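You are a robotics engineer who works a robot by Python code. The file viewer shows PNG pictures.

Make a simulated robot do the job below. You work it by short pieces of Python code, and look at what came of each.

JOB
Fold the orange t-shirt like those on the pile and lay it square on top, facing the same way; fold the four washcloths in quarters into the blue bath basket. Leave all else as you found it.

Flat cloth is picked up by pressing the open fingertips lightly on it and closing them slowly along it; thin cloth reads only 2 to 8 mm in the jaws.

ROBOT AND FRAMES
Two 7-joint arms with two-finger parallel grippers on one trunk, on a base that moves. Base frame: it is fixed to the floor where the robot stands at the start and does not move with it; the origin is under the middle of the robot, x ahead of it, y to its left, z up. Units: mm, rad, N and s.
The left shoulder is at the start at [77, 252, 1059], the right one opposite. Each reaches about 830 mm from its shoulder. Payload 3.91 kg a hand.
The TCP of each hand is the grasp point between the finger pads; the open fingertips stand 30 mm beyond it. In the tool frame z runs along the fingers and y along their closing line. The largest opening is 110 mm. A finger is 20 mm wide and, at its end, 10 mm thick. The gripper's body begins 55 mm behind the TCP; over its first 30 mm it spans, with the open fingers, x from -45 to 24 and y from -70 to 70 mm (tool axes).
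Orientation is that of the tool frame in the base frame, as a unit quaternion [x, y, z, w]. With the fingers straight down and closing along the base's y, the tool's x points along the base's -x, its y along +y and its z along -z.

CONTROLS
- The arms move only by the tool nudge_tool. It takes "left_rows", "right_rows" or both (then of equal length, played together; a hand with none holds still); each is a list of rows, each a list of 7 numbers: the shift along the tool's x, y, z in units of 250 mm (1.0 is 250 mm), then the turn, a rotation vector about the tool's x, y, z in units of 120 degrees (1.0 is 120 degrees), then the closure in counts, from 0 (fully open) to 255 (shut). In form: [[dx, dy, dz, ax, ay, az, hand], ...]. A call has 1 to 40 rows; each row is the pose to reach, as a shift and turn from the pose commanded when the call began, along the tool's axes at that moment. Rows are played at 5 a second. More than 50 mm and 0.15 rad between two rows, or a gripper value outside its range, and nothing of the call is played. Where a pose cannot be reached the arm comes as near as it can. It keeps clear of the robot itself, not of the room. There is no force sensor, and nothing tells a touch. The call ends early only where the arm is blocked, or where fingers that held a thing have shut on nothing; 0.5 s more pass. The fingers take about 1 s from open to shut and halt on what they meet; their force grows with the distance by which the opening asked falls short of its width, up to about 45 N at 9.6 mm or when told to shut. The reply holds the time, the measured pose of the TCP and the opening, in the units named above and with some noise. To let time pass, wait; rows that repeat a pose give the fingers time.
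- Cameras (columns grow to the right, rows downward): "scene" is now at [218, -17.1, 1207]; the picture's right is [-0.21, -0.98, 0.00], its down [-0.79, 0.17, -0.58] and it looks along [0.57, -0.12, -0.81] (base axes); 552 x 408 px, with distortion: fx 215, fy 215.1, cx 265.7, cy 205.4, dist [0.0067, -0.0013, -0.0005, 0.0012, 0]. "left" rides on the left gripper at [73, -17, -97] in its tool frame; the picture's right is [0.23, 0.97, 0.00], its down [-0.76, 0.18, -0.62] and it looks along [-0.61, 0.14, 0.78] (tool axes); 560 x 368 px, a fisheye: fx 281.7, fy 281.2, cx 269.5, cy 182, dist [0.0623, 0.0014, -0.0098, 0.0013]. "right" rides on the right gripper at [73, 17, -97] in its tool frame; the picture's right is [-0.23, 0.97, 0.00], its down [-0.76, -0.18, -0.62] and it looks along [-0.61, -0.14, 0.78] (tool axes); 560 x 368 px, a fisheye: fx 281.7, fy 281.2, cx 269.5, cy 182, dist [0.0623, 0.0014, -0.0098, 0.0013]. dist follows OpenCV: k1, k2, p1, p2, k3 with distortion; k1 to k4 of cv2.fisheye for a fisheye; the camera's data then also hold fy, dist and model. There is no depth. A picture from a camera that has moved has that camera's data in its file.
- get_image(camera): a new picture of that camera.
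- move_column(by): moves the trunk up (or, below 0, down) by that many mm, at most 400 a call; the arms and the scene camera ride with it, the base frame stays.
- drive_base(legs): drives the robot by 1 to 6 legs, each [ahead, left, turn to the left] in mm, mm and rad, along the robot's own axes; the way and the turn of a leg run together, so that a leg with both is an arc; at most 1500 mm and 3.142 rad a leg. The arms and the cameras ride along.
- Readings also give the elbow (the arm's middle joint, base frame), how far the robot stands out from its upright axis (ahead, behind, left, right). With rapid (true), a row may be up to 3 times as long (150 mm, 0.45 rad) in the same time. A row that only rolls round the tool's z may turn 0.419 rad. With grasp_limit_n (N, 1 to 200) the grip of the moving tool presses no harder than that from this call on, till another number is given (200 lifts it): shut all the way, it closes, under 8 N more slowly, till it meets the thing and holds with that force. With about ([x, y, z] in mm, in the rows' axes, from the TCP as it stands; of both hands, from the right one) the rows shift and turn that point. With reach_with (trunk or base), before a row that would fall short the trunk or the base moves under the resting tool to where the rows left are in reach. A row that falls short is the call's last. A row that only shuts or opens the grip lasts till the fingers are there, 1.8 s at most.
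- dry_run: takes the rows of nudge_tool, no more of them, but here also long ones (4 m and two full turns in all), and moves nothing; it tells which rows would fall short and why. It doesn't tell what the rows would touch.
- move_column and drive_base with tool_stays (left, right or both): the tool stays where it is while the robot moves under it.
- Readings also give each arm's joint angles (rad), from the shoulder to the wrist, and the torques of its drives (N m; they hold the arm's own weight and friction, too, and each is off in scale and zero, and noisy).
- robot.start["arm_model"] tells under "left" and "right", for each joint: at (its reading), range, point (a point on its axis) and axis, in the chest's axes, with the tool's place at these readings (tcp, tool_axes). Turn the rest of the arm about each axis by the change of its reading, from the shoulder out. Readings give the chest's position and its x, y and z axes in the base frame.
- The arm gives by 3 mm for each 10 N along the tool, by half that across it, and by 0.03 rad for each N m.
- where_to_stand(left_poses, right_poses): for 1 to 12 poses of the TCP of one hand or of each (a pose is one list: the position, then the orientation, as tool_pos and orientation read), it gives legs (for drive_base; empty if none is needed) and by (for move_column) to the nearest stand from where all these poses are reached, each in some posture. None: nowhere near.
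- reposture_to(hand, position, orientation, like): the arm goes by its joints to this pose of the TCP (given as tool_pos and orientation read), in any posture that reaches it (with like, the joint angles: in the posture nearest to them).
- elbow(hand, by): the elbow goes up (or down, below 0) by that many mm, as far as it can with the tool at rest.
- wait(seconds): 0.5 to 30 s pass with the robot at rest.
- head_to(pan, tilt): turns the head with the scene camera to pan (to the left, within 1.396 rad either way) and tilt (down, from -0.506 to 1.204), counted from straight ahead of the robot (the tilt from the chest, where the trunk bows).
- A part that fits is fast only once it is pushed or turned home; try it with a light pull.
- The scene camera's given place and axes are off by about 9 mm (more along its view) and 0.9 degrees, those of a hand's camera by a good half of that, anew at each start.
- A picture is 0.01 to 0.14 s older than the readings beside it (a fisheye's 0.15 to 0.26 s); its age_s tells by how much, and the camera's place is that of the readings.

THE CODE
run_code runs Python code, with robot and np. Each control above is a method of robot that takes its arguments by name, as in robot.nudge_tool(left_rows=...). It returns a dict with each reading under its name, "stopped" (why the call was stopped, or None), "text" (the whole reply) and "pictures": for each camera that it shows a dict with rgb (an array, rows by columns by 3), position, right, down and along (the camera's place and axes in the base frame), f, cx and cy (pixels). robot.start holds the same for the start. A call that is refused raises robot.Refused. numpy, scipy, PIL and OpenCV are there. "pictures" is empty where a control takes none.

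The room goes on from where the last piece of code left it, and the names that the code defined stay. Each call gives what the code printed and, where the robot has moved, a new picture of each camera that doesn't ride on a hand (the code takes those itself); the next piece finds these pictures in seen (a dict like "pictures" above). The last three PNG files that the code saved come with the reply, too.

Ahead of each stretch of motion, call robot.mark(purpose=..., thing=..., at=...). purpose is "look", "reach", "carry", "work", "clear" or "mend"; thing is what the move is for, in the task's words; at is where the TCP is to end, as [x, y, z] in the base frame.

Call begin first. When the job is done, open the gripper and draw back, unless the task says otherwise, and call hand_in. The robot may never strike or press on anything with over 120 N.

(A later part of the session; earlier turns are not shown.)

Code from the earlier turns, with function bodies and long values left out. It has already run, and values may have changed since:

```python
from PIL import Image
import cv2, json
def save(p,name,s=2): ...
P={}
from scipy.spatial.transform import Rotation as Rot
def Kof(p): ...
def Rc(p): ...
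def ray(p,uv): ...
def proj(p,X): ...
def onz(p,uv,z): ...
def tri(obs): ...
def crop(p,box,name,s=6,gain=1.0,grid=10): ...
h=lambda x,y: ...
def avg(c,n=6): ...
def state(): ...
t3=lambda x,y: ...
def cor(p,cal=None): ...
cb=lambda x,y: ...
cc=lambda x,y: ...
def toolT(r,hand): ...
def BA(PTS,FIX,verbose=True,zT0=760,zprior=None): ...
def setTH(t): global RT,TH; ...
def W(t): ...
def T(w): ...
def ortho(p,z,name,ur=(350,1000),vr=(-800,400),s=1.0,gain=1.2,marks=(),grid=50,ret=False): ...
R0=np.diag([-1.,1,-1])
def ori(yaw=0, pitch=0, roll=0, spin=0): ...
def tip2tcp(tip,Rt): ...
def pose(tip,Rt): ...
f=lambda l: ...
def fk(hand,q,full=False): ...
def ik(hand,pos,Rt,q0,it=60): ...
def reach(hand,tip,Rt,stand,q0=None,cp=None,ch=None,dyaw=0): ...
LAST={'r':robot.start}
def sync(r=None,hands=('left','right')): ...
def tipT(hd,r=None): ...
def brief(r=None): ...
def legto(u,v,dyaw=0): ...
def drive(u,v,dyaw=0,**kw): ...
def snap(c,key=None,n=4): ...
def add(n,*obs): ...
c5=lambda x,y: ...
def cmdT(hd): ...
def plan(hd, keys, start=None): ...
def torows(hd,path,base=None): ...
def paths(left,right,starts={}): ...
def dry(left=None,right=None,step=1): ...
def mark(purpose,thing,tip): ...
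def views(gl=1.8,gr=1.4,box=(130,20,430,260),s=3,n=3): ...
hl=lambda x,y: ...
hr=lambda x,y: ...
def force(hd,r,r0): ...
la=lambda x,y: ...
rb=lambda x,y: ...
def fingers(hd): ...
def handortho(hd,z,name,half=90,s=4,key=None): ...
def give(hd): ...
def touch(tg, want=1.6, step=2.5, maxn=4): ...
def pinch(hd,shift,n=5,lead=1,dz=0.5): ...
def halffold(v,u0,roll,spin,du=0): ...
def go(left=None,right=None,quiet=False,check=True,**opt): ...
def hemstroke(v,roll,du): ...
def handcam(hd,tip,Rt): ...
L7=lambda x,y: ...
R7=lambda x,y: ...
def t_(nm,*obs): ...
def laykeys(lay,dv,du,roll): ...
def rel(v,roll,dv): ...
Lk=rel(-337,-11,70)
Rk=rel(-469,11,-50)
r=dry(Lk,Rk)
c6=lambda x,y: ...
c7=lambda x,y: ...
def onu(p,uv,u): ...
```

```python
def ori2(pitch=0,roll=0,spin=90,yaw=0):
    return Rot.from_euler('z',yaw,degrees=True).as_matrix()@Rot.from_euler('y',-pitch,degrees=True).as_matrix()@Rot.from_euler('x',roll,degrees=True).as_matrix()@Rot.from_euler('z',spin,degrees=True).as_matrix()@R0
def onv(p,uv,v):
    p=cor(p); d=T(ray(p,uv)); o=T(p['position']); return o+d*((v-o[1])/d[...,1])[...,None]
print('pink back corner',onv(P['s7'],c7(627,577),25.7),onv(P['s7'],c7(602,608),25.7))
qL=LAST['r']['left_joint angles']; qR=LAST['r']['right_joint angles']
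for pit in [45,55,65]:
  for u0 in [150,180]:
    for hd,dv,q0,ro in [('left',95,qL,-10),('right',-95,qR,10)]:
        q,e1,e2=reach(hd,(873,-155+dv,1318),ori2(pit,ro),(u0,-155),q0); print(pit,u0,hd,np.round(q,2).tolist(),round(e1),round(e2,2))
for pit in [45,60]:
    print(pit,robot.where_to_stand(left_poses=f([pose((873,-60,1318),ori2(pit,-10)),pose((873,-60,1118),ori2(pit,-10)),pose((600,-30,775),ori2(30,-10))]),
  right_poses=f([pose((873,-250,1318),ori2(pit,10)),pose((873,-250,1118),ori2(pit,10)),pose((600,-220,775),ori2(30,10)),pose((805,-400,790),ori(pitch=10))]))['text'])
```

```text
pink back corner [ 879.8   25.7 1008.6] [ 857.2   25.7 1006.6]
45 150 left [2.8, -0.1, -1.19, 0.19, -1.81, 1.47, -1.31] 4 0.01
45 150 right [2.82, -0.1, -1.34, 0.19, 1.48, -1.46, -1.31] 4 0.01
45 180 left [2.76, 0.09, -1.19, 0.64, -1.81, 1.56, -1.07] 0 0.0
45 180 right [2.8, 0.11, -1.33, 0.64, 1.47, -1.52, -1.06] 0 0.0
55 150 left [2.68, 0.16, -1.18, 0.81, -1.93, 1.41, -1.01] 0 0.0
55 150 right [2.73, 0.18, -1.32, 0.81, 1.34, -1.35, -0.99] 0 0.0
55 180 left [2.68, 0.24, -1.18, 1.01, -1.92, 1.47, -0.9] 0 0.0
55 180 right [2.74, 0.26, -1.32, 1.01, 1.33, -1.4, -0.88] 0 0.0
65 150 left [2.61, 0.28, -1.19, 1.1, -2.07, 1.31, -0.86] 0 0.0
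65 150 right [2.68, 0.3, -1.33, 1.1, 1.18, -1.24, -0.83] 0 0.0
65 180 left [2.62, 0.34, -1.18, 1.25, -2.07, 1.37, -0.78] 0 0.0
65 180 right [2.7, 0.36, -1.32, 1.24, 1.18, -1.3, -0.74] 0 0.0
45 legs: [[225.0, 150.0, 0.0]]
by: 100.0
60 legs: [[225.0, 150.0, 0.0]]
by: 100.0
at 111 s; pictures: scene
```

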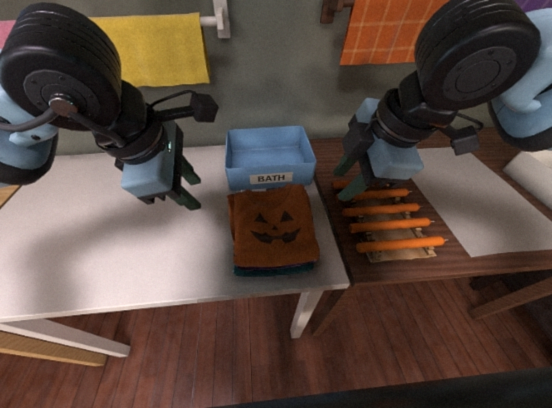

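```python
mark('reach','green washcloth',(872,-155,1318))
r=robot.move_column(by=170); LAST['r']=r; sync(); print(r['text'])
P['r9']=snap('right'); P['l9']=snap('left')
crop(P['r9'],(0,0,560,368),'a.png',2,1.5,20); crop(P['l9'],(0,0,560,368),'b.png',2,1.8,20)
```

```text
time_s: 113.7
left_tool_pos: [434.5, -377.7, 1142.2]
left_orientation: [-0.617, 0.77, -0.161, 0.005]
left_width: 39.6
left_joint angles: [1.719, 0.567, -1.222, 1.847, -1.738, 1.623, -0.319]
left_joint torques: [18.55, 0.94, 8.22, 2.01, -0.05, -0.26, 0.08]
left_elbow: [346.1, -41.8, 1227.2]
right_tool_pos: [370.8, -633.1, 1142.2]
right_orientation: [-0.597, 0.786, -0.042, 0.156]
right_width: 39.1
right_joint angles: [1.635, 0.71, -1.11, 1.908, 1.405, -1.667, -0.403]
right_joint torques: [17.65, 1.16, 7.26, 0.23, -0.03, 0.25, 0.12]
right_elbow: [120.0, -867.9, 1210.1]
trunk travel left (down, up): [-492.0, 23.0]
robot x, y, heading: [-59.5, -365.3, -0.237]
stands out: [520.0, 280.0, 480.0, 530.0]
chest position: [-54.6, -364.8, 1242.9]
chest axes: [[0.9485, -0.2273, -0.2209], [0.233, 0.9725, 0.0], [0.2148, -0.0515, 0.9753]]
head pan, tilt: [-0.099, 0.852]
at 114 s; pictures: scene, a.png, b.png
```

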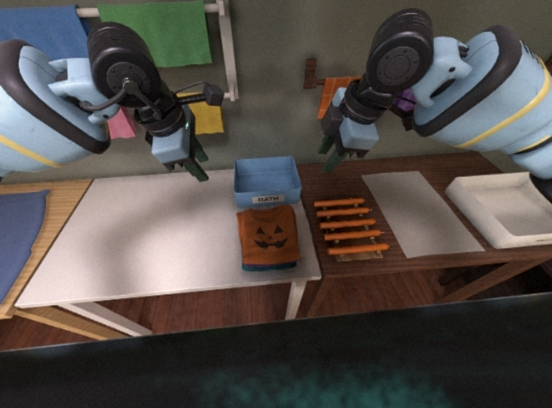

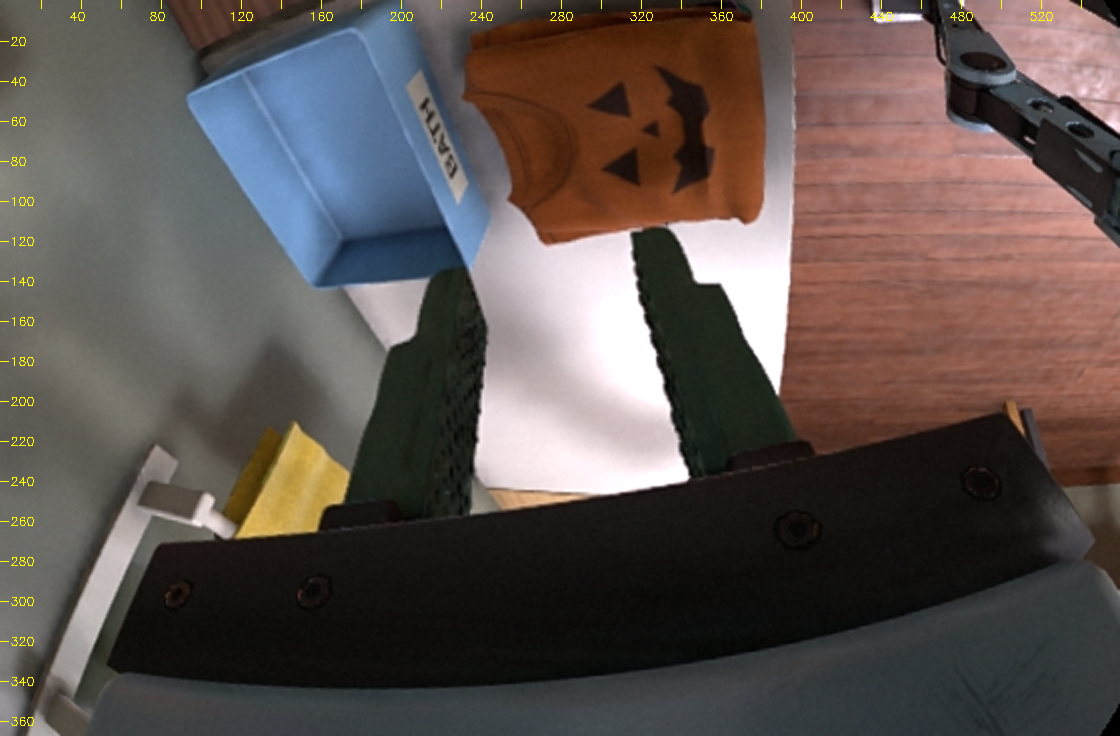

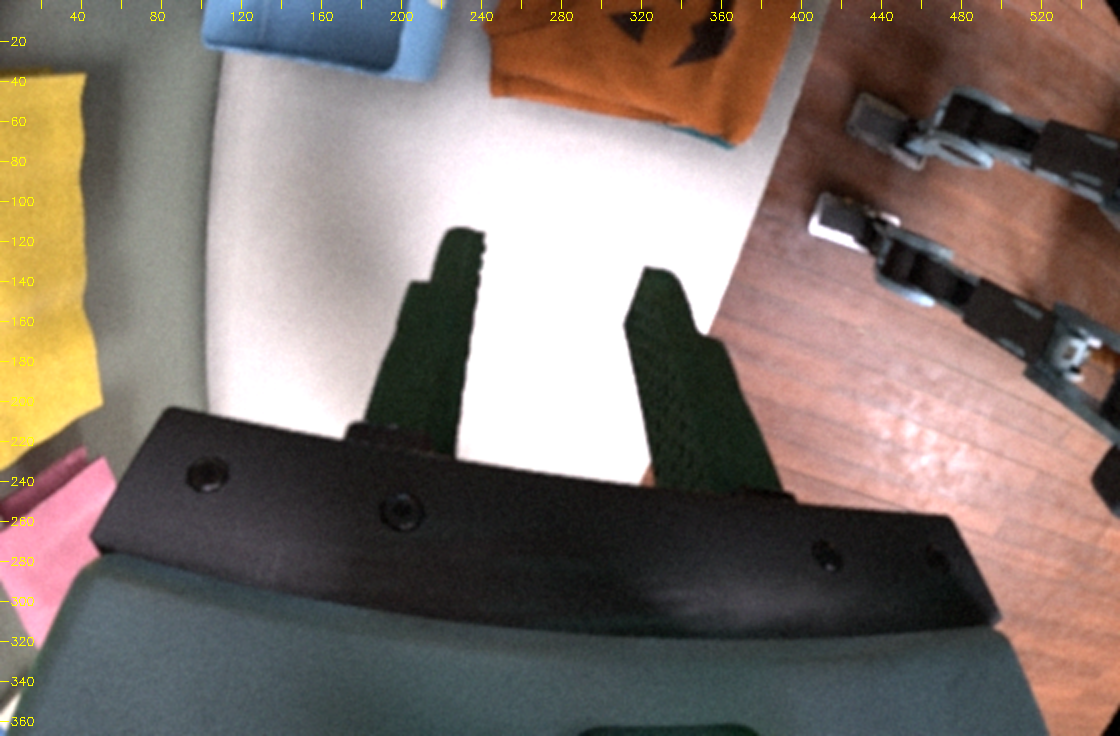

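```python
t_('left knee',('l9',h(905,272)),('r9',h(980,85)))
t_('left toe',('l9',h(815,212)),('r9',h(875,8)))
print('right leg front',onv(P['l9'],[h(955,90),h(1045,122),h(1118,150)],-368-110))
print('left leg front from right cam',onv(P['r9'],[h(950,105),h(1035,175),h(1118,235)],-368+60))
P['s9']=snap('scene'); print(T(P['s9']['position']),P['s9']['along'],T(onz(cor(P['s9']),[(266,322)],762)))
def chest(r=None):
    r=r or LAST['r']; x,y,a=r['robot x, y, heading']; Rb=Rot.from_euler('z',a).as_matrix()
    return Rb.T@(np.array(r['chest position'])-[x,y,0]),Rb.T@np.array(r['chest axes']).T
cp,ch=chest(); print(cp)
qL=LAST['r']['left_joint angles']; qR=LAST['r']['right_joint angles']
for u0 in [200,240,270]:
    print('u0',u0)
    for nm,hd,tip,Rt in [('up','left',(872,-60,1316),ori2(30,-10)),('up','right',(872,-250,1316),ori2(30,10)),('low','left',(872,-60,1116),ori2(30,-10)),('lay','left',(590,-60,772),ori2(30,-10)),('lay','right',(590,-250,772),ori2(30,10)),('mid','right',(640,-155,765),ori()),('bask','right',(805,-430,785),ori(roll=30,pitch=0)),('bask','right',(805,-400,785),ori(roll=-30,pitch=10))]:
        q,e1,e2=reach(hd,tip,Rt,(u0,-155),qL if hd=='left' else qR,cp,ch); print('  ',nm,hd,np.round(q,2).tolist(),round(e1),round(e2,2))
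```

```text
left knee [  90.6 -242.1  427.4] 1.0
left toe [ 171.4 -255.7  129.4] 1.5
right leg front [[ 198.9 -478.   584.4]
 [ 121.7 -478.   665.3]
 [  71.5 -478.   735.9]]
left leg front from right cam [[ 220.2 -308.   620.1]
 [ 176.7 -308.   755. ]
 [ 125.8 -308.   838.9]]
[ 159.8 -374.9 1408.2] [ 0.6 -0.2 -0.8] [ 296.6 -372.8  762. ]
[   4.6    1.6 1242.9]
u0 200
   up left [2.1, 0.15, -1.18, 0.8, -1.83, 1.57, -0.98] 0 0.0
   up right [2.08, 0.16, -1.11, 0.81, 1.25, -1.6, -0.99] 0 0.0
   low left [1.74, 0.35, -1.26, 1.23, -1.99, 1.35, -0.76] 0 0.0
   lay left [1.29, 0.58, -1.95, 1.99, -2.86, 1.12, 0.25] 0 0.0
   lay right [0.95, 0.65, -1.55, 2.0, 0.23, -1.19, -0.06] 0 0.0
   mid right [1.1, 0.13, -1.35, 1.29, 0.89, -1.48, 1.12] 0 0.0
   bask right [1.34, 0.25, -1.04, 0.11, 1.65, -1.31, -0.34] 7 0.01
   bask right [1.26, 0.19, -1.37, 0.78, 0.6, -1.45, 0.68] 0 0.0
u0 240
   up left [2.08, 0.27, -1.16, 1.09, -1.81, 1.64, -0.82] 0 0.0
   up right [2.04, 0.27, -1.09, 1.1, 1.27, -1.68, -0.83] 0 0.0
   low left [1.72, 0.43, -1.26, 1.45, -2.0, 1.4, -0.64] 0 0.0
   lay left [1.68, 0.27, -2.49, 2.08, -2.86, 1.08, 0.86] 4 0.02
   lay right [0.91, 0.67, -1.6, 2.1, 0.15, -1.25, 0.0] 0 0.0
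   mid right [1.06, 0.18, -1.38, 1.46, 0.85, -1.52, 1.23] 0 0.0
   bask right [1.16, 0.55, -1.06, 0.77, 1.64, -1.26, -0.02] 0 0.0
   bask right [1.21, 0.31, -1.39, 1.08, 0.59, -1.57, 0.8] 0 0.0
u0 270
   up left [2.07, 0.33, -1.15, 1.26, -1.79, 1.68, -0.72] 0 0.0
   up right [2.03, 0.33, -1.08, 1.27, 1.3, -1.72, -0.73] 0 0.0
   low left [1.72, 0.48, -1.27, 1.6, -2.0, 1.43, -0.55] 0 0.0
   lay left [1.71, 0.17, -2.57, 2.15, -2.86, 1.16, 1.0] 6 0.04
   lay right [0.88, 0.68, -1.64, 2.16, 0.08, -1.3, 0.05] 0 0.0
   mid right [1.03, 0.21, -1.4, 1.57, 0.82, -1.55, 1.3] 0 0.0
   bask right [1.09, 0.67, -1.07, 1.01, 1.64, -1.21, 0.09] 0 0.0
   bask right [1.18, 0.39, -1.4, 1.25, 0.59, -1.63, 0.88] 0 0.0
at 114 s; pictures: none, as the robot has not moved
```

```python
r=drive(220,-155)
LAST['r']=robot.head_to(pan=0.0,tilt=0.55)
P['s10']=snap('scene',None,6); crop(P['s10'],(0,0,552,408),'a.png',2,1.2,20)
```

```text
t 116.3 stopped None base [ 216.5 -157.8] 0.007 chest [ 222.8 -155.8 1243.1]
  left tip [ 709.1  -56.5 1115.8] z-ax [0.26, -0.18, -0.95] w 39.6 meas-cmd [0. 0. 0.] q [1.72, 0.56, -1.22, 1.84, -1.74, 1.62, -0.32] tau [18.7, 0.1, 7.9, 1.8, -0.3, -0.3, 0.1]
  right tip [ 708.8 -308.  1115.1] z-ax [0.26, 0.19, -0.95] w 39.1 meas-cmd [0. 0. 0.] q [1.64, 0.71, -1.11, 1.91, 1.4, -1.66, -0.4] tau [17.4, 0.9, 7.4, 0.1, -0.2, 0.5, 0.1]
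at 118 s; pictures: scene, a.png
```

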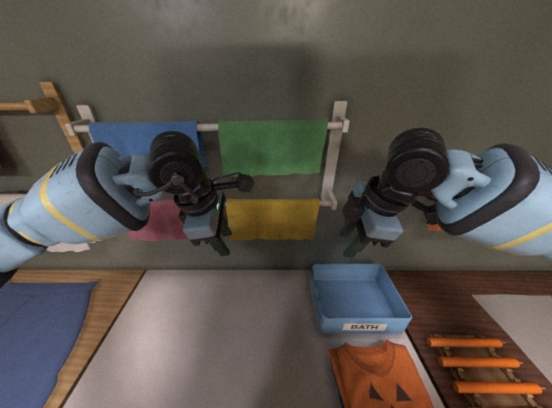

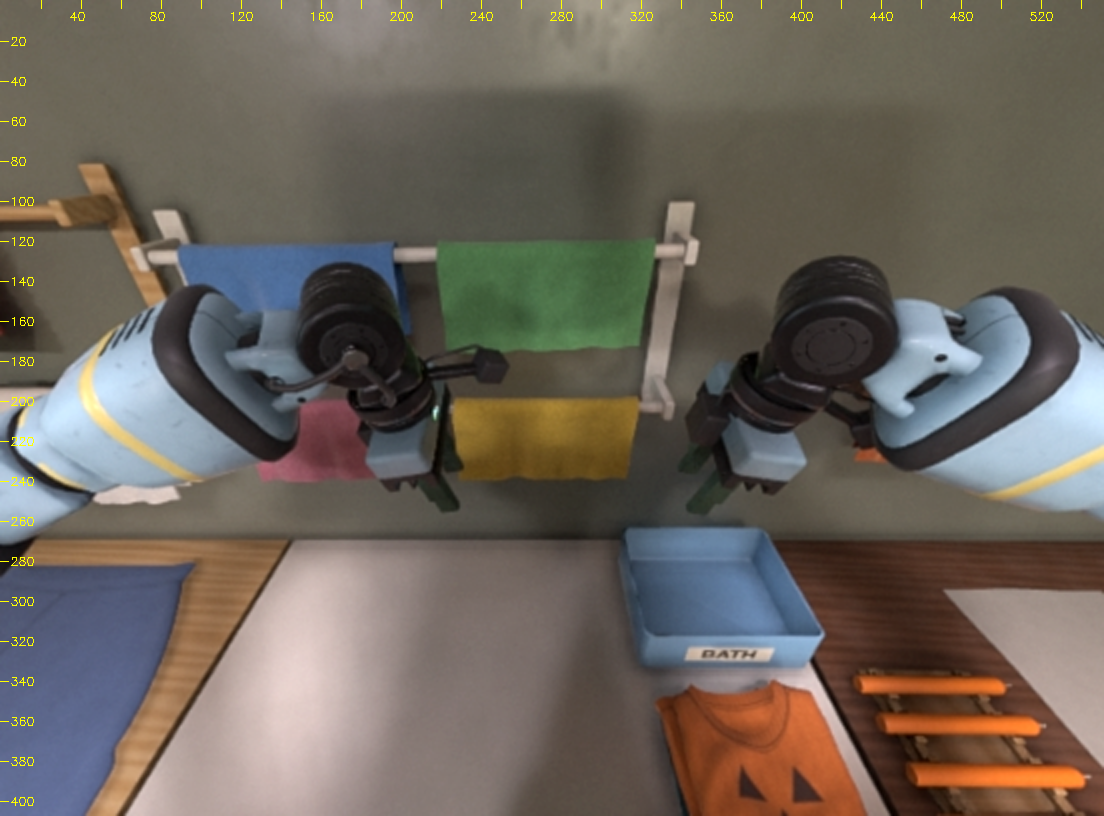

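```python
t_('greenTL',('s10',h(438,241)),('up',cc(563,96)))
t_('greenTR',('s10',h(655,239)),('up',cc(934,89)))
t_('greenBL',('s10',h(446,349)),('up',cc(557,290)))
t_('greenBR',('s10',h(638,347)),('up',cc(902,277)))
t_('rail at greenL',('s10',h(437,255)),('up',cc(562,114)))
t_('rail at blueL',('s10',h(178,257)),('up',cc(133,123)))
t_('rail at greenR',('s10',h(655,251)),('up',cc(934,106)))
t_('lowrail at yelR',('s10',h(638,406)),('up',cc(910,397)),('s6',c6(1450,93)))
PIT=30
def railpose(v,zr,d,hd,ur=870,off=0):
    Rt=ori2(PIT,-8 if hd=='left' else 8); ax=ori2(PIT,0)[:,2]; cl=np.array([np.cos(np.radians(PIT)),0,np.sin(np.radians(PIT))])
    return np.array([ur,v,zr])+ax*d+cl*off,Rt
tl,Rl_=railpose(-61,1322,-36,'left'); tr,Rr_=railpose(-245,1322,-36,'right'); print(tl,tr)
Lk=[(6,(760,-59,1310),ori2(24,-9),None),(3,(825,-61,1375),Rl_,None),(3,tl,None,42)]
Rk=[(6,(760,-262,1310),ori2(24,9),None),(3,(825,-246,1375),Rr_,None),(3,tr,None,42)]
r=dry(Lk,Rk)
```

```text
greenTL [ 885.7  -30.7 1335.2] 0.1
greenTR [ 879.2 -279.6 1335.1] 0.3
greenBL [ 874.9  -27.8 1203. ] 0.7
greenBR [ 870.7 -272.5 1208.5] 0.3
rail at greenL [ 875.6  -29.6 1322.1] 0.1
rail at blueL [ 876.4  273.8 1321.4] 0.5
rail at greenR [ 875.4 -279.8 1323.4] 0.1
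lowrail at yelR [ 859.4 -282.2 1124.8] 0.6
[ 852.   -61.  1353.2] [ 852.  -245.  1353.2]
left 12 rows, max step [44.003, 0.044]
right 12 rows, max step [45.384, 0.044]
every row is in reach
at 118 s; pictures: scene
```

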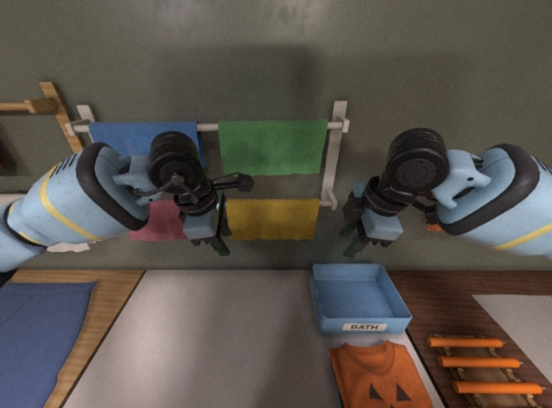

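```python
tl,Rl_=railpose(-62,1322,-36,'left',880); tr,Rr_=railpose(-246,1322,-36,'right',880)
Lk=[(7,(770,-59,1315),ori2(24,-9),None),(3,(835,-61,1374),Rl_,None),(3,tl,None,42)]
Rk=[(7,(770,-262,1315),ori2(24,9),None),(3,(835,-247,1374),Rr_,None),(3,tr,None,42)]
r=dry(Lk,Rk)
if 'every row' in r['text']:
    mark('reach','green washcloth',(880,-154,1318))
    go(Lk,Rk); sync(); views(box=(0,0,560,280),s=1.7)
```

```text
left 13 rows, max step [39.186, 0.045]
right 13 rows, max step [40.329, 0.045]
every row is in reach
t 120.6 stopped None base [ 216.9 -157.4] 0.007 chest [ 223.1 -155.  1243.7]
  left tip [ 862.7  -61.1 1352.5] z-ax [0.49, -0.14, -0.86] w 42.6 meas-cmd [ 0.7  1.  -0.7] q [2.17, 0.16, -1.19, 0.84, -1.8, 1.65, -0.94] tau [21.0, 1.3, 5.1, 2.3, -0.2, -0.7, 0.1]
  right tip [ 862.2 -244.7 1352.4] z-ax [0.49, 0.13, -0.86] w 42.0 meas-cmd [ 0.3  1.5 -0.7] q [2.16, 0.17, -1.16, 0.86, 1.31, -1.68, -0.92] tau [21.2, 1.1, 4.8, 0.5, -0.2, 0.6, 0.1]
at 121 s; pictures: scene, hands.png, scene2.png
```

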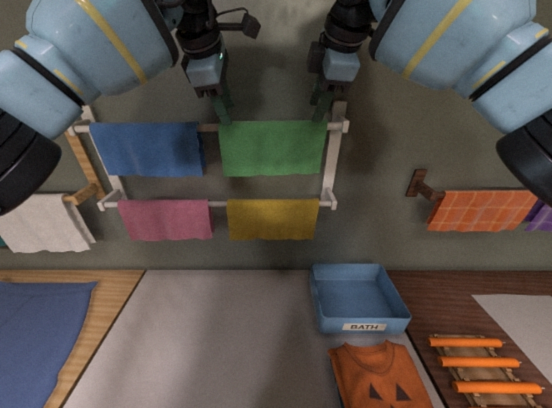

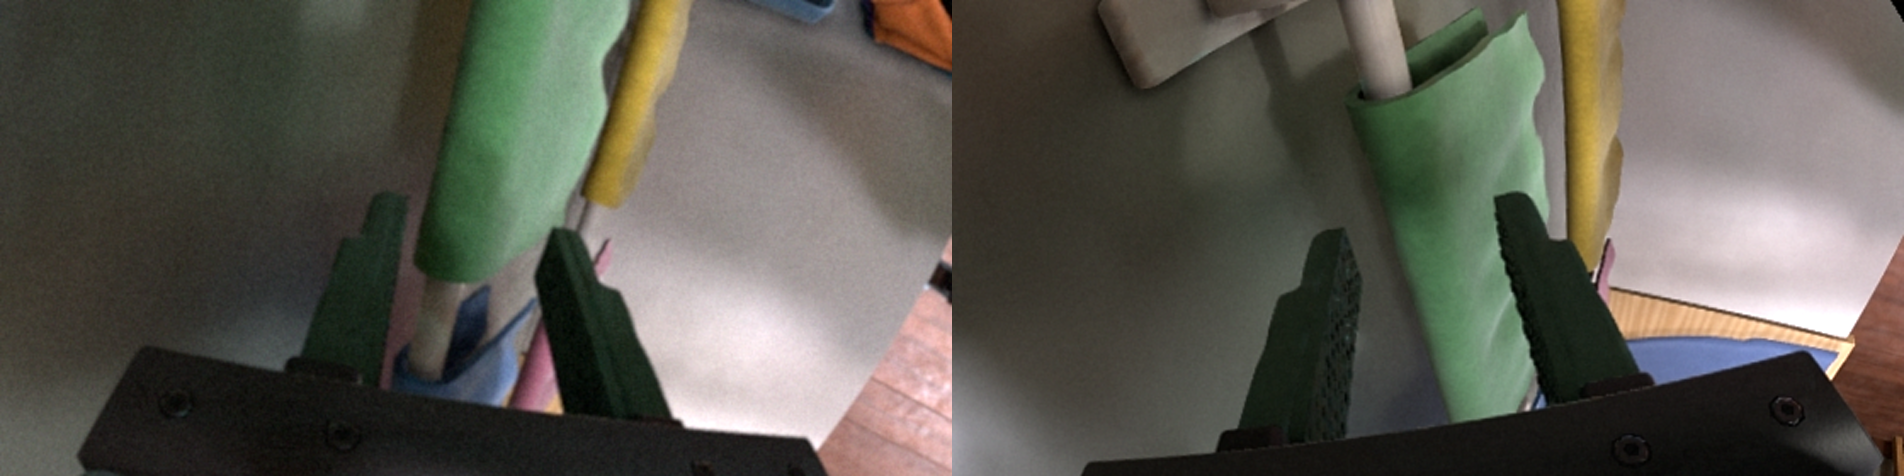

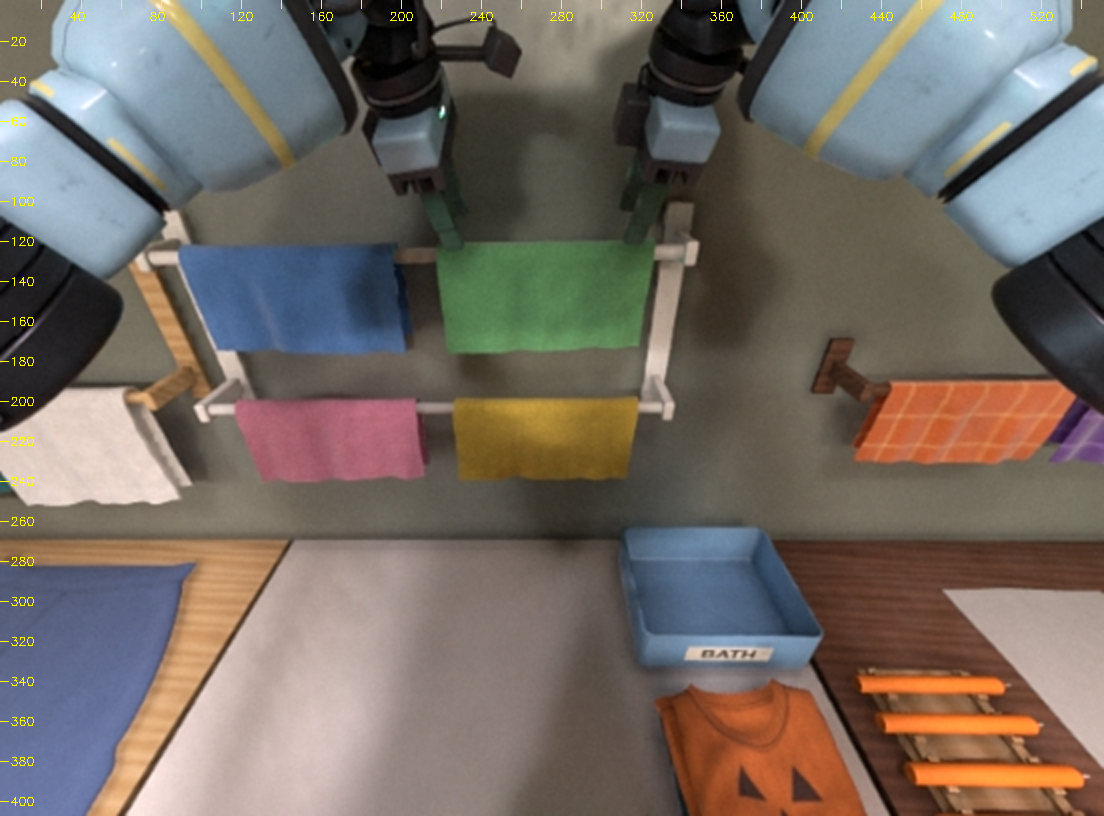

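```python
def section(hd,v,zr,ur=(820,930),s=5,zrange=(-135,50),key=None):
    p=cor(P[key or hd[0]]); k=min(3.5,235/np.percentile(p['rgb'][:250],98))
    us=np.arange(ur[0],ur[1],1/s); zs=np.arange(zr+zrange[1],zr+zrange[0],-1/s); Uu,Z=np.meshgrid(us,zs)
    uv=proj(p,W(np.c_[Uu.ravel(),np.full(Uu.size,v),Z.ravel()])).astype(np.float32)
    im=np.clip(cv2.remap(p['rgb'],uv[:,0].reshape(Uu.shape),uv[:,1].reshape(Uu.shape),cv2.INTER_CUBIC)*float(k),0,255).astype(np.uint8)
    ov=im.copy()
    for u in range(ur[0],ur[1],10): cv2.line(ov,(int((u-ur[0])*s),0),(int((u-ur[0])*s),im.shape[0]),(0,255,255),1)
    z0=zr+zrange[1]; zl=range(int(np.ceil((zr+zrange[0])/10))*10,z0,10)
    for z in zl: cv2.line(ov,(0,int((z0-z)*s)),(im.shape[1],int((z0-z)*s)),(0,255,255),1)
    im=cv2.addWeighted(im,.82,ov,.18,0)
    for u in range(ur[0],ur[1],10): cv2.putText(im,str(u),(int((u-ur[0])*s)-12,12),0,.4,(255,255,0),1)
    for z in zl: cv2.putText(im,str(z),(2,int((z0-z)*s)+4),0,.4,(255,255,0),1)
    for m in fingers(hd): cv2.circle(im,(int((m[0]-ur[0])*s),int((z0-m[2])*s)),3,(255,0,255),1)
    return im
Image.fromarray(np.hstack([section('left',-29.5,1322),section('right',-280,1322)])).save('a.png')
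# rail as a line along v: planes through each camera
def railfit(hd,pts,key=None):
    p=cor(P[key or hd[0]]); o=T(p['position']); out=[]
    for uv in pts:
        d=T(ray(p,uv)); out.append(np.degrees(np.arctan2(d[0],-d[2])))
    return o,np.array(out)
print(railfit('right',[((1338-952)/1.7,2/1.7),((1367-952)/1.7,95/1.7),((1394-952)/1.7,2/1.7),((1411-952)/1.7,88/1.7)]))
print(railfit('left',[(427/1.7,285/1.7),(410/1.7,365/1.7),(465/1.7,288/1.7),(443/1.7,372/1.7)]))
```

```text
(array([ 797.8, -332.2, 1443.5]), array([38.2, 38.1, 32.3, 32.7]))
(array([ 815.6, -113. , 1478.3]), array([25.4, 25.4, 20.3, 20.3]))
at 121 s; pictures: a.png
```

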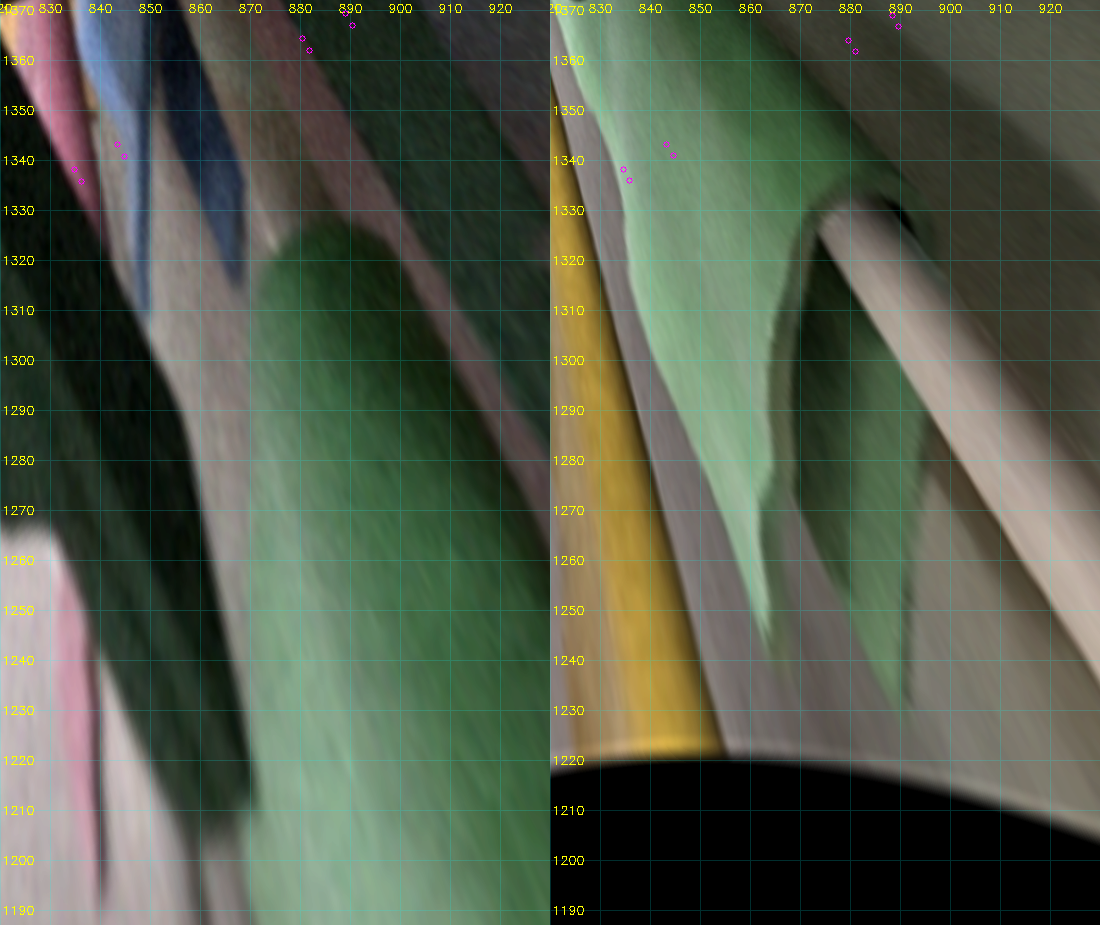

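```python
def railpick(hd,v,zr,ur,d0=12,d1=3):
    rp=lambda d,o:railpose(v,zr,d,hd,ur,o)[0]; Rt=railpose(v,zr,0,hd,ur)[1]
    return [(2,rp(-12,-6),Rt,50),(2,rp(d0,-7),None,None),(1,rp(d0,-14.5),None,None),(2,rp(d1,-14.5),None,None),
            (1,rp(d1,-9.5),None,50),(1,rp(d1,-4.5),None,40),(1,rp(d1,0),None,30),(1,None,None,20),(1,None,None,10)],[(1,None,None,0),(5,rp(-18,0),None,0),(1,None,None,0),(2,rp(-35,0),None,0)]
La,Lb=railpick('left',-62,1322,881.5); Ra,Rb=railpick('right',-246,1322,883.5)
r=dry(La+Lb,Ra+Rb)
if 'every row' in r['text']:
    go(La,Ra,grasp_limit_n=15); views(box=(100,20,460,260),s=2.5)
```

```text
left 21 rows, max step [15.134, 0.001]
right 21 rows, max step [15.659, 0.003]
every row is in reach
t 124.9 stopped None base [ 216.9 -157.4] 0.007 chest [ 222.7 -155.  1244. ]
  left tip [ 883.6  -61.3 1319.9] z-ax [0.5, -0.14, -0.86] w 20.7 meas-cmd [0.6 0.8 0.5] q [2.12, 0.15, -1.22, 0.82, -1.82, 1.59, -0.96] tau [22.7, 1.2, 5.5, 2.4, -0.1, -0.6, 0.1]
  right tip [ 885.1 -246.3 1319.2] z-ax [0.49, 0.14, -0.86] w 21.4 meas-cmd [ 0.1 -0.4 -0.2] q [2.11, 0.16, -1.19, 0.83, 1.3, -1.6, -0.95] tau [24.4, 1.3, 5.7, 0.3, -0.7, 1.6, 0.1]
at 125 s; pictures: scene, hands.png, scene2.png
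```

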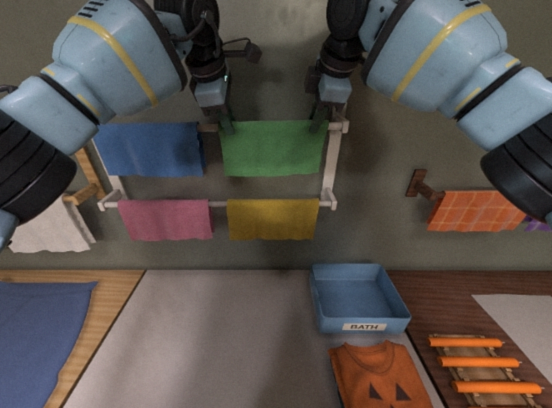

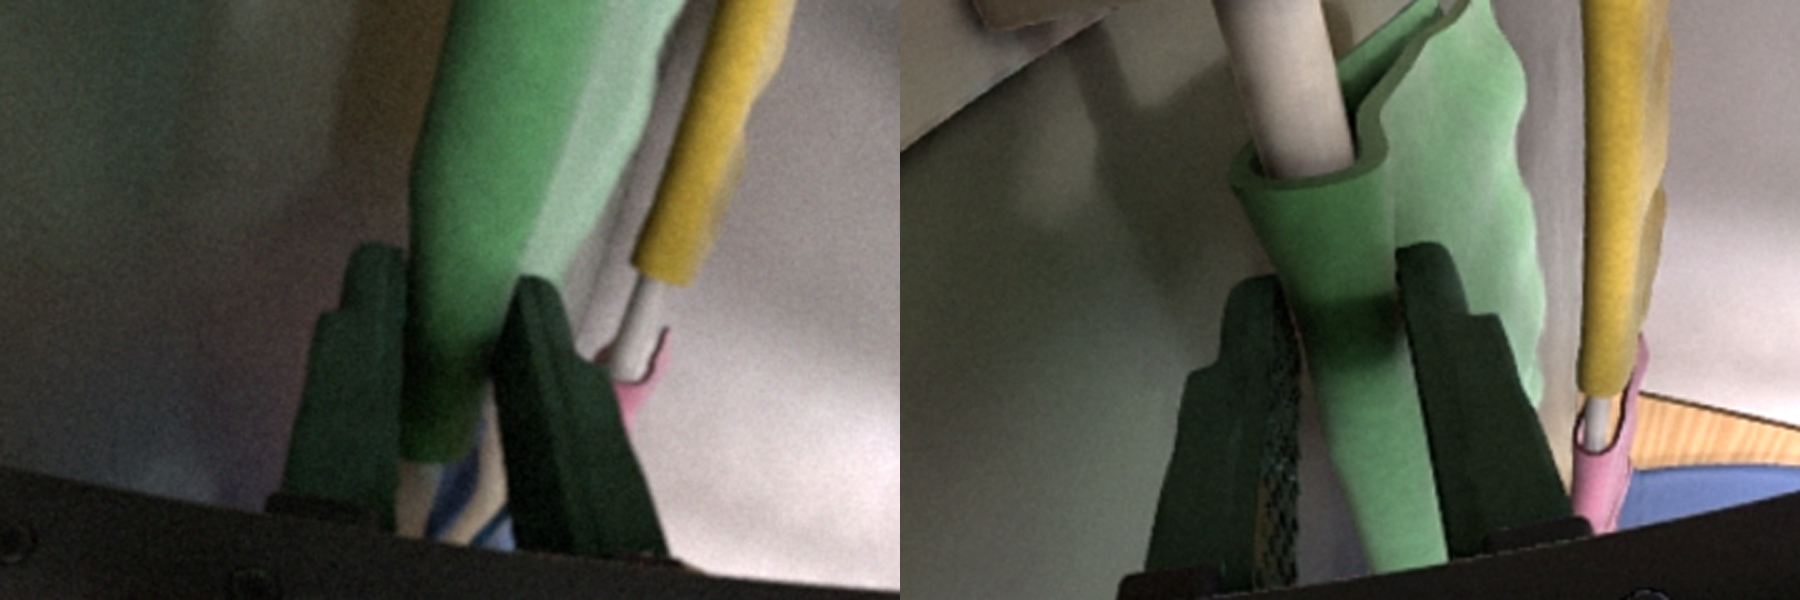

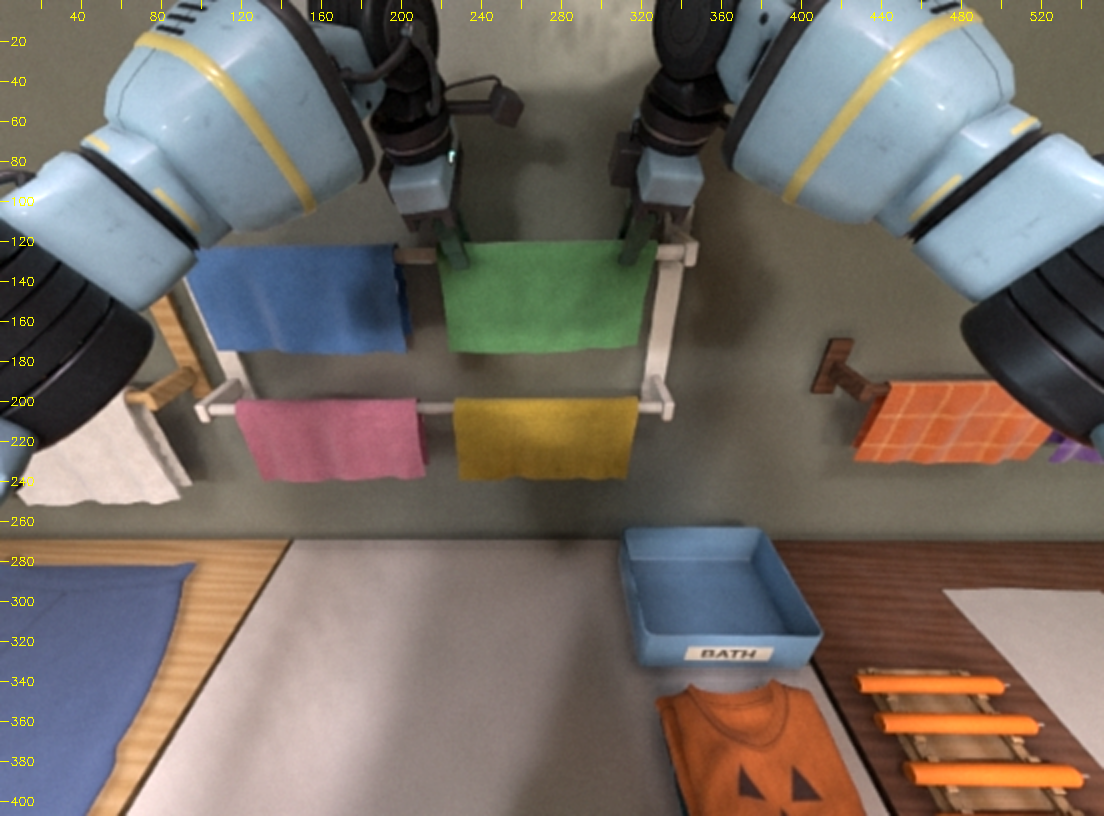

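```python
mark('carry','green washcloth to the table',(590,-115,775))
go(Lb,Rb); views(box=(100,20,460,260),s=2.5)
```

```text
t 128.0 stopped None base [ 216.9 -157.4] 0.007 chest [ 222.8 -154.8 1244.1]
  left tip [ 864.1  -62.  1352.2] z-ax [0.5, -0.14, -0.86] w 4.3 meas-cmd [ 0.1  0.2 -0.1] q [2.17, 0.16, -1.2, 0.83, -1.79, 1.64, -0.94] tau [21.2, 1.4, 5.3, 2.0, -0.1, -0.5, 0.1]
  right tip [ 866.3 -246.3 1352.8] z-ax [0.5, 0.14, -0.86] w 9.8 meas-cmd [ 0.3 -0.4  0.5] q [2.16, 0.17, -1.16, 0.84, 1.31, -1.66, -0.93] tau [21.8, 1.0, 4.8, 0.2, -0.2, 0.6, 0.1]
at 129 s; pictures: scene, hands.png, scene2.png
```

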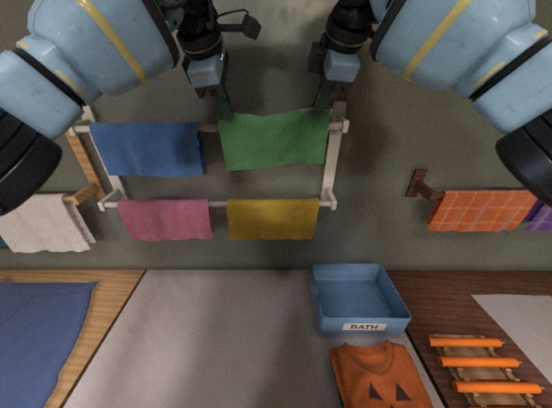

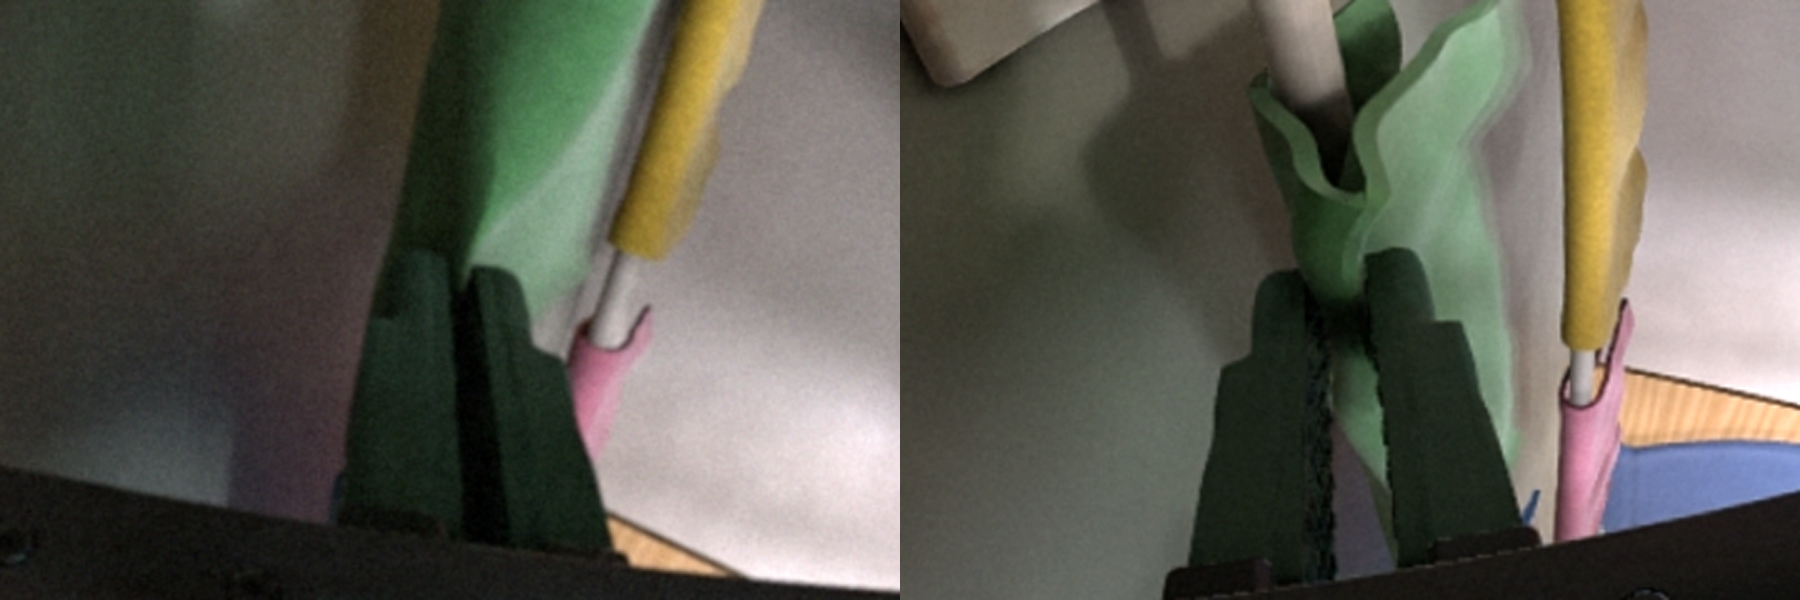

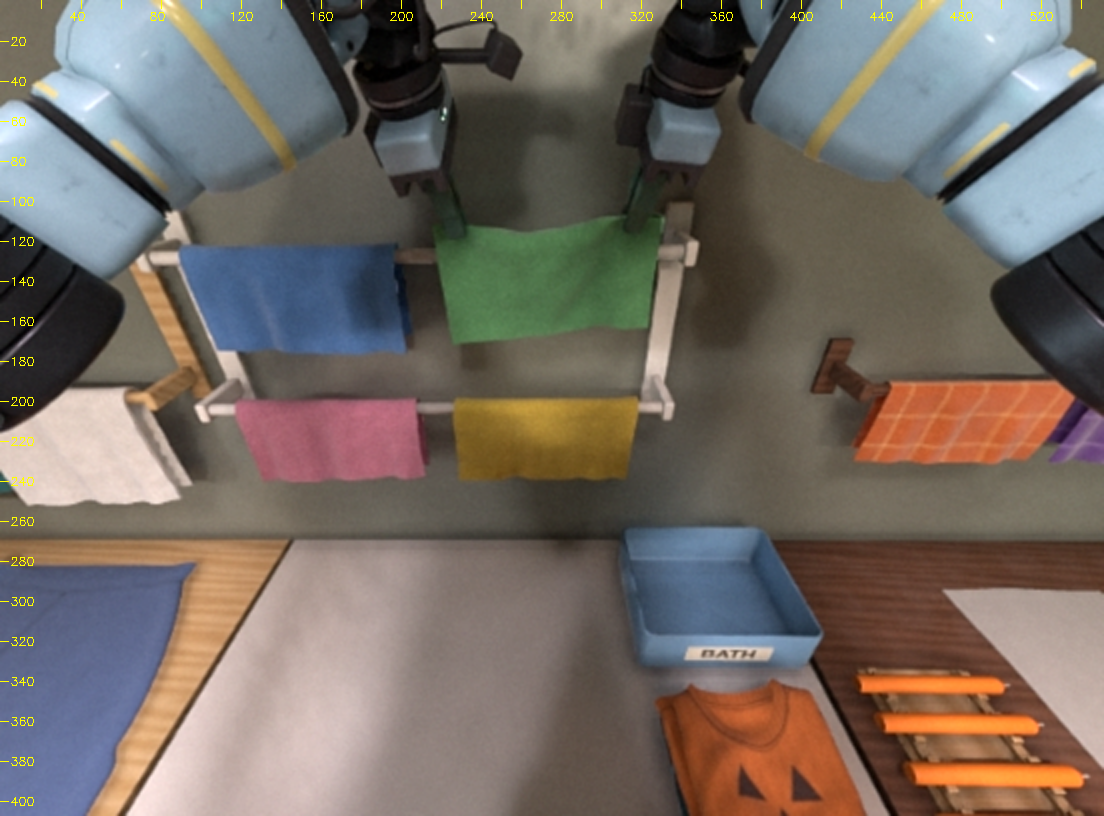

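```python
Lk=[(4,(815,-60,1392),None,None),(4,(755,-52,1365),None,None)]
Rk=[(4,(818,-244,1380),None,None),(4,(757,-236,1352),None,None)]
r=dry(Lk,Rk)
if 'every row' in r['text']:
    go(Lk,Rk); views(box=(100,0,460,260),s=2.5)
```

```text
left 8 rows, max step [22.017, 0.0]
right 8 rows, max step [22.475, 0.0]
every row is in reach
t 133.2 stopped None base [ 216.9 -157.4] 0.007 chest [ 224.1 -154.6 1242.6]
  left tip [ 754.9  -51.9 1364.8] z-ax [0.5, -0.14, -0.86] w 4.3 meas-cmd [-0.1  0.2 -0.2] q [2.21, 0.4, -1.18, 1.41, -1.65, 1.78, -0.59] tau [18.7, -0.0, 6.9, 0.4, -0.3, -0.4, 0.1]
  right tip [ 757.9 -236.6 1352.2] z-ax [0.5, 0.14, -0.85] w 9.8 meas-cmd [ 0.8 -0.8  0.1] q [2.17, 0.37, -1.15, 1.44, 1.44, -1.78, -0.54] tau [18.6, 0.4, 6.6, -1.7, -0.3, 0.4, 0.1]
at 134 s; pictures: scene, hands.png, scene2.png
```

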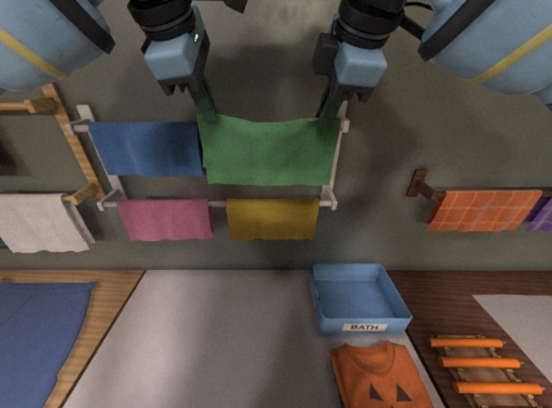

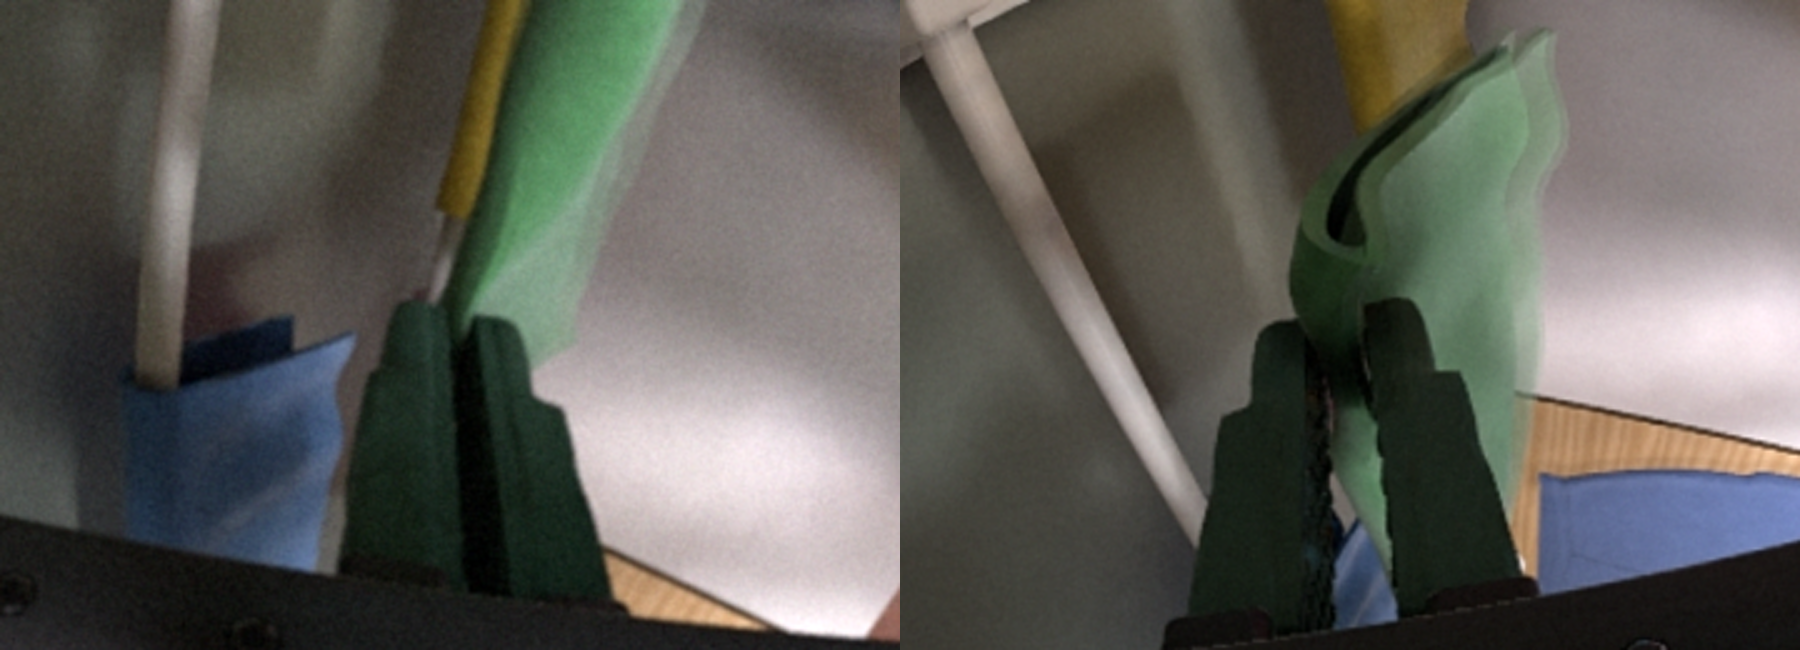

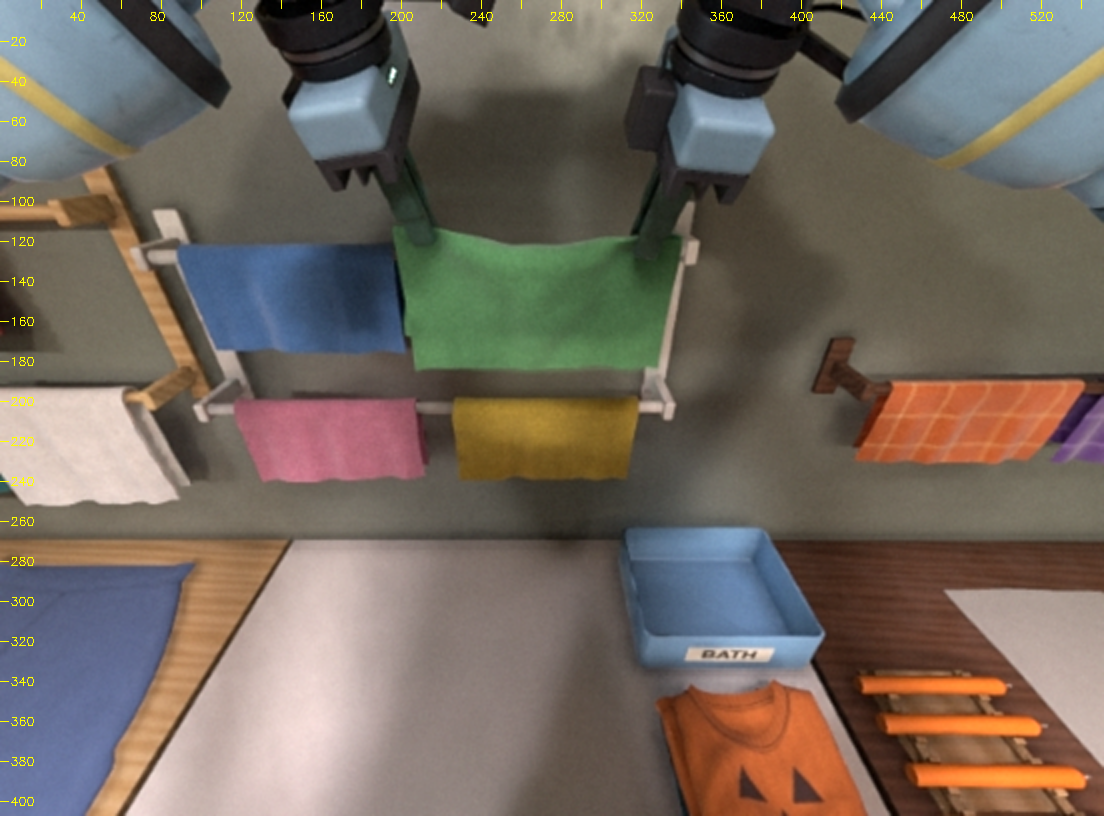

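```python
print(onu(P['s'],[h(415,368),h(540,368),h(660,367)],760))
def laypath(hd,v,extra,u0=730,Lh=112,n0=11):
    ro=-8 if hd=='left' else 8; o=lambda p:ori2(p,ro)
    return [(n0,(u0+14,v,985+extra),o(24),None),(3,(u0+4,v,763+Lh+4+extra),o(23),None),(2,(u0-26-extra*.3,v,763+Lh-26+extra*.7),o(24),None),(2,(u0-70-extra*.7,v,806+extra*.3),o(26),None),(3,(u0-Lh-6-extra,v,775),o(28),None)]
Lk=laypath('left',-22,12); Rk=laypath('right',-206,0)
r=dry(Lk,Rk)
if 'every row' in r['text']:
    go(Lk,Rk); views(box=(0,0,560,280),s=1.6,n=2); ortho(P['s'],770,'a.png',ur=(520,820),vr=(-310,60),s=2.8,gain=1.6)
```

```text
[[ 760.   -18.8 1234.5]
 [ 760.  -148.3 1233.8]
 [ 760.  -270.9 1234.1]]
left 21 rows, max step [44.538, 0.018]
right 21 rows, max step [44.426, 0.018]
every row is in reach
t 140.2 stopped None base [ 216.9 -157.4] 0.007 chest [ 223.8 -154.7 1243.3]
  left tip [599.8 -22.4 775.5] z-ax [0.46, -0.14, -0.88] w 4.3 meas-cmd [-0.  -0.5  0.6] q [1.09, 0.72, -1.7, 2.05, -2.84, 1.17, 0.01] tau [12.5, 2.6, 5.7, 5.6, -0.2, -0.3, -0.0]
  right tip [ 613.9 -203.6  775.2] z-ax [0.46, 0.14, -0.87] w 5.0 meas-cmd [1.9 2.3 0.2] q [1.14, 0.48, -1.74, 1.92, 0.35, -1.25, 0.1] tau [13.8, -0.6, 6.0, 3.7, -0.3, 0.1, 0.1]
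at 140 s; pictures: scene, hands.png, scene2.png, a.png
```

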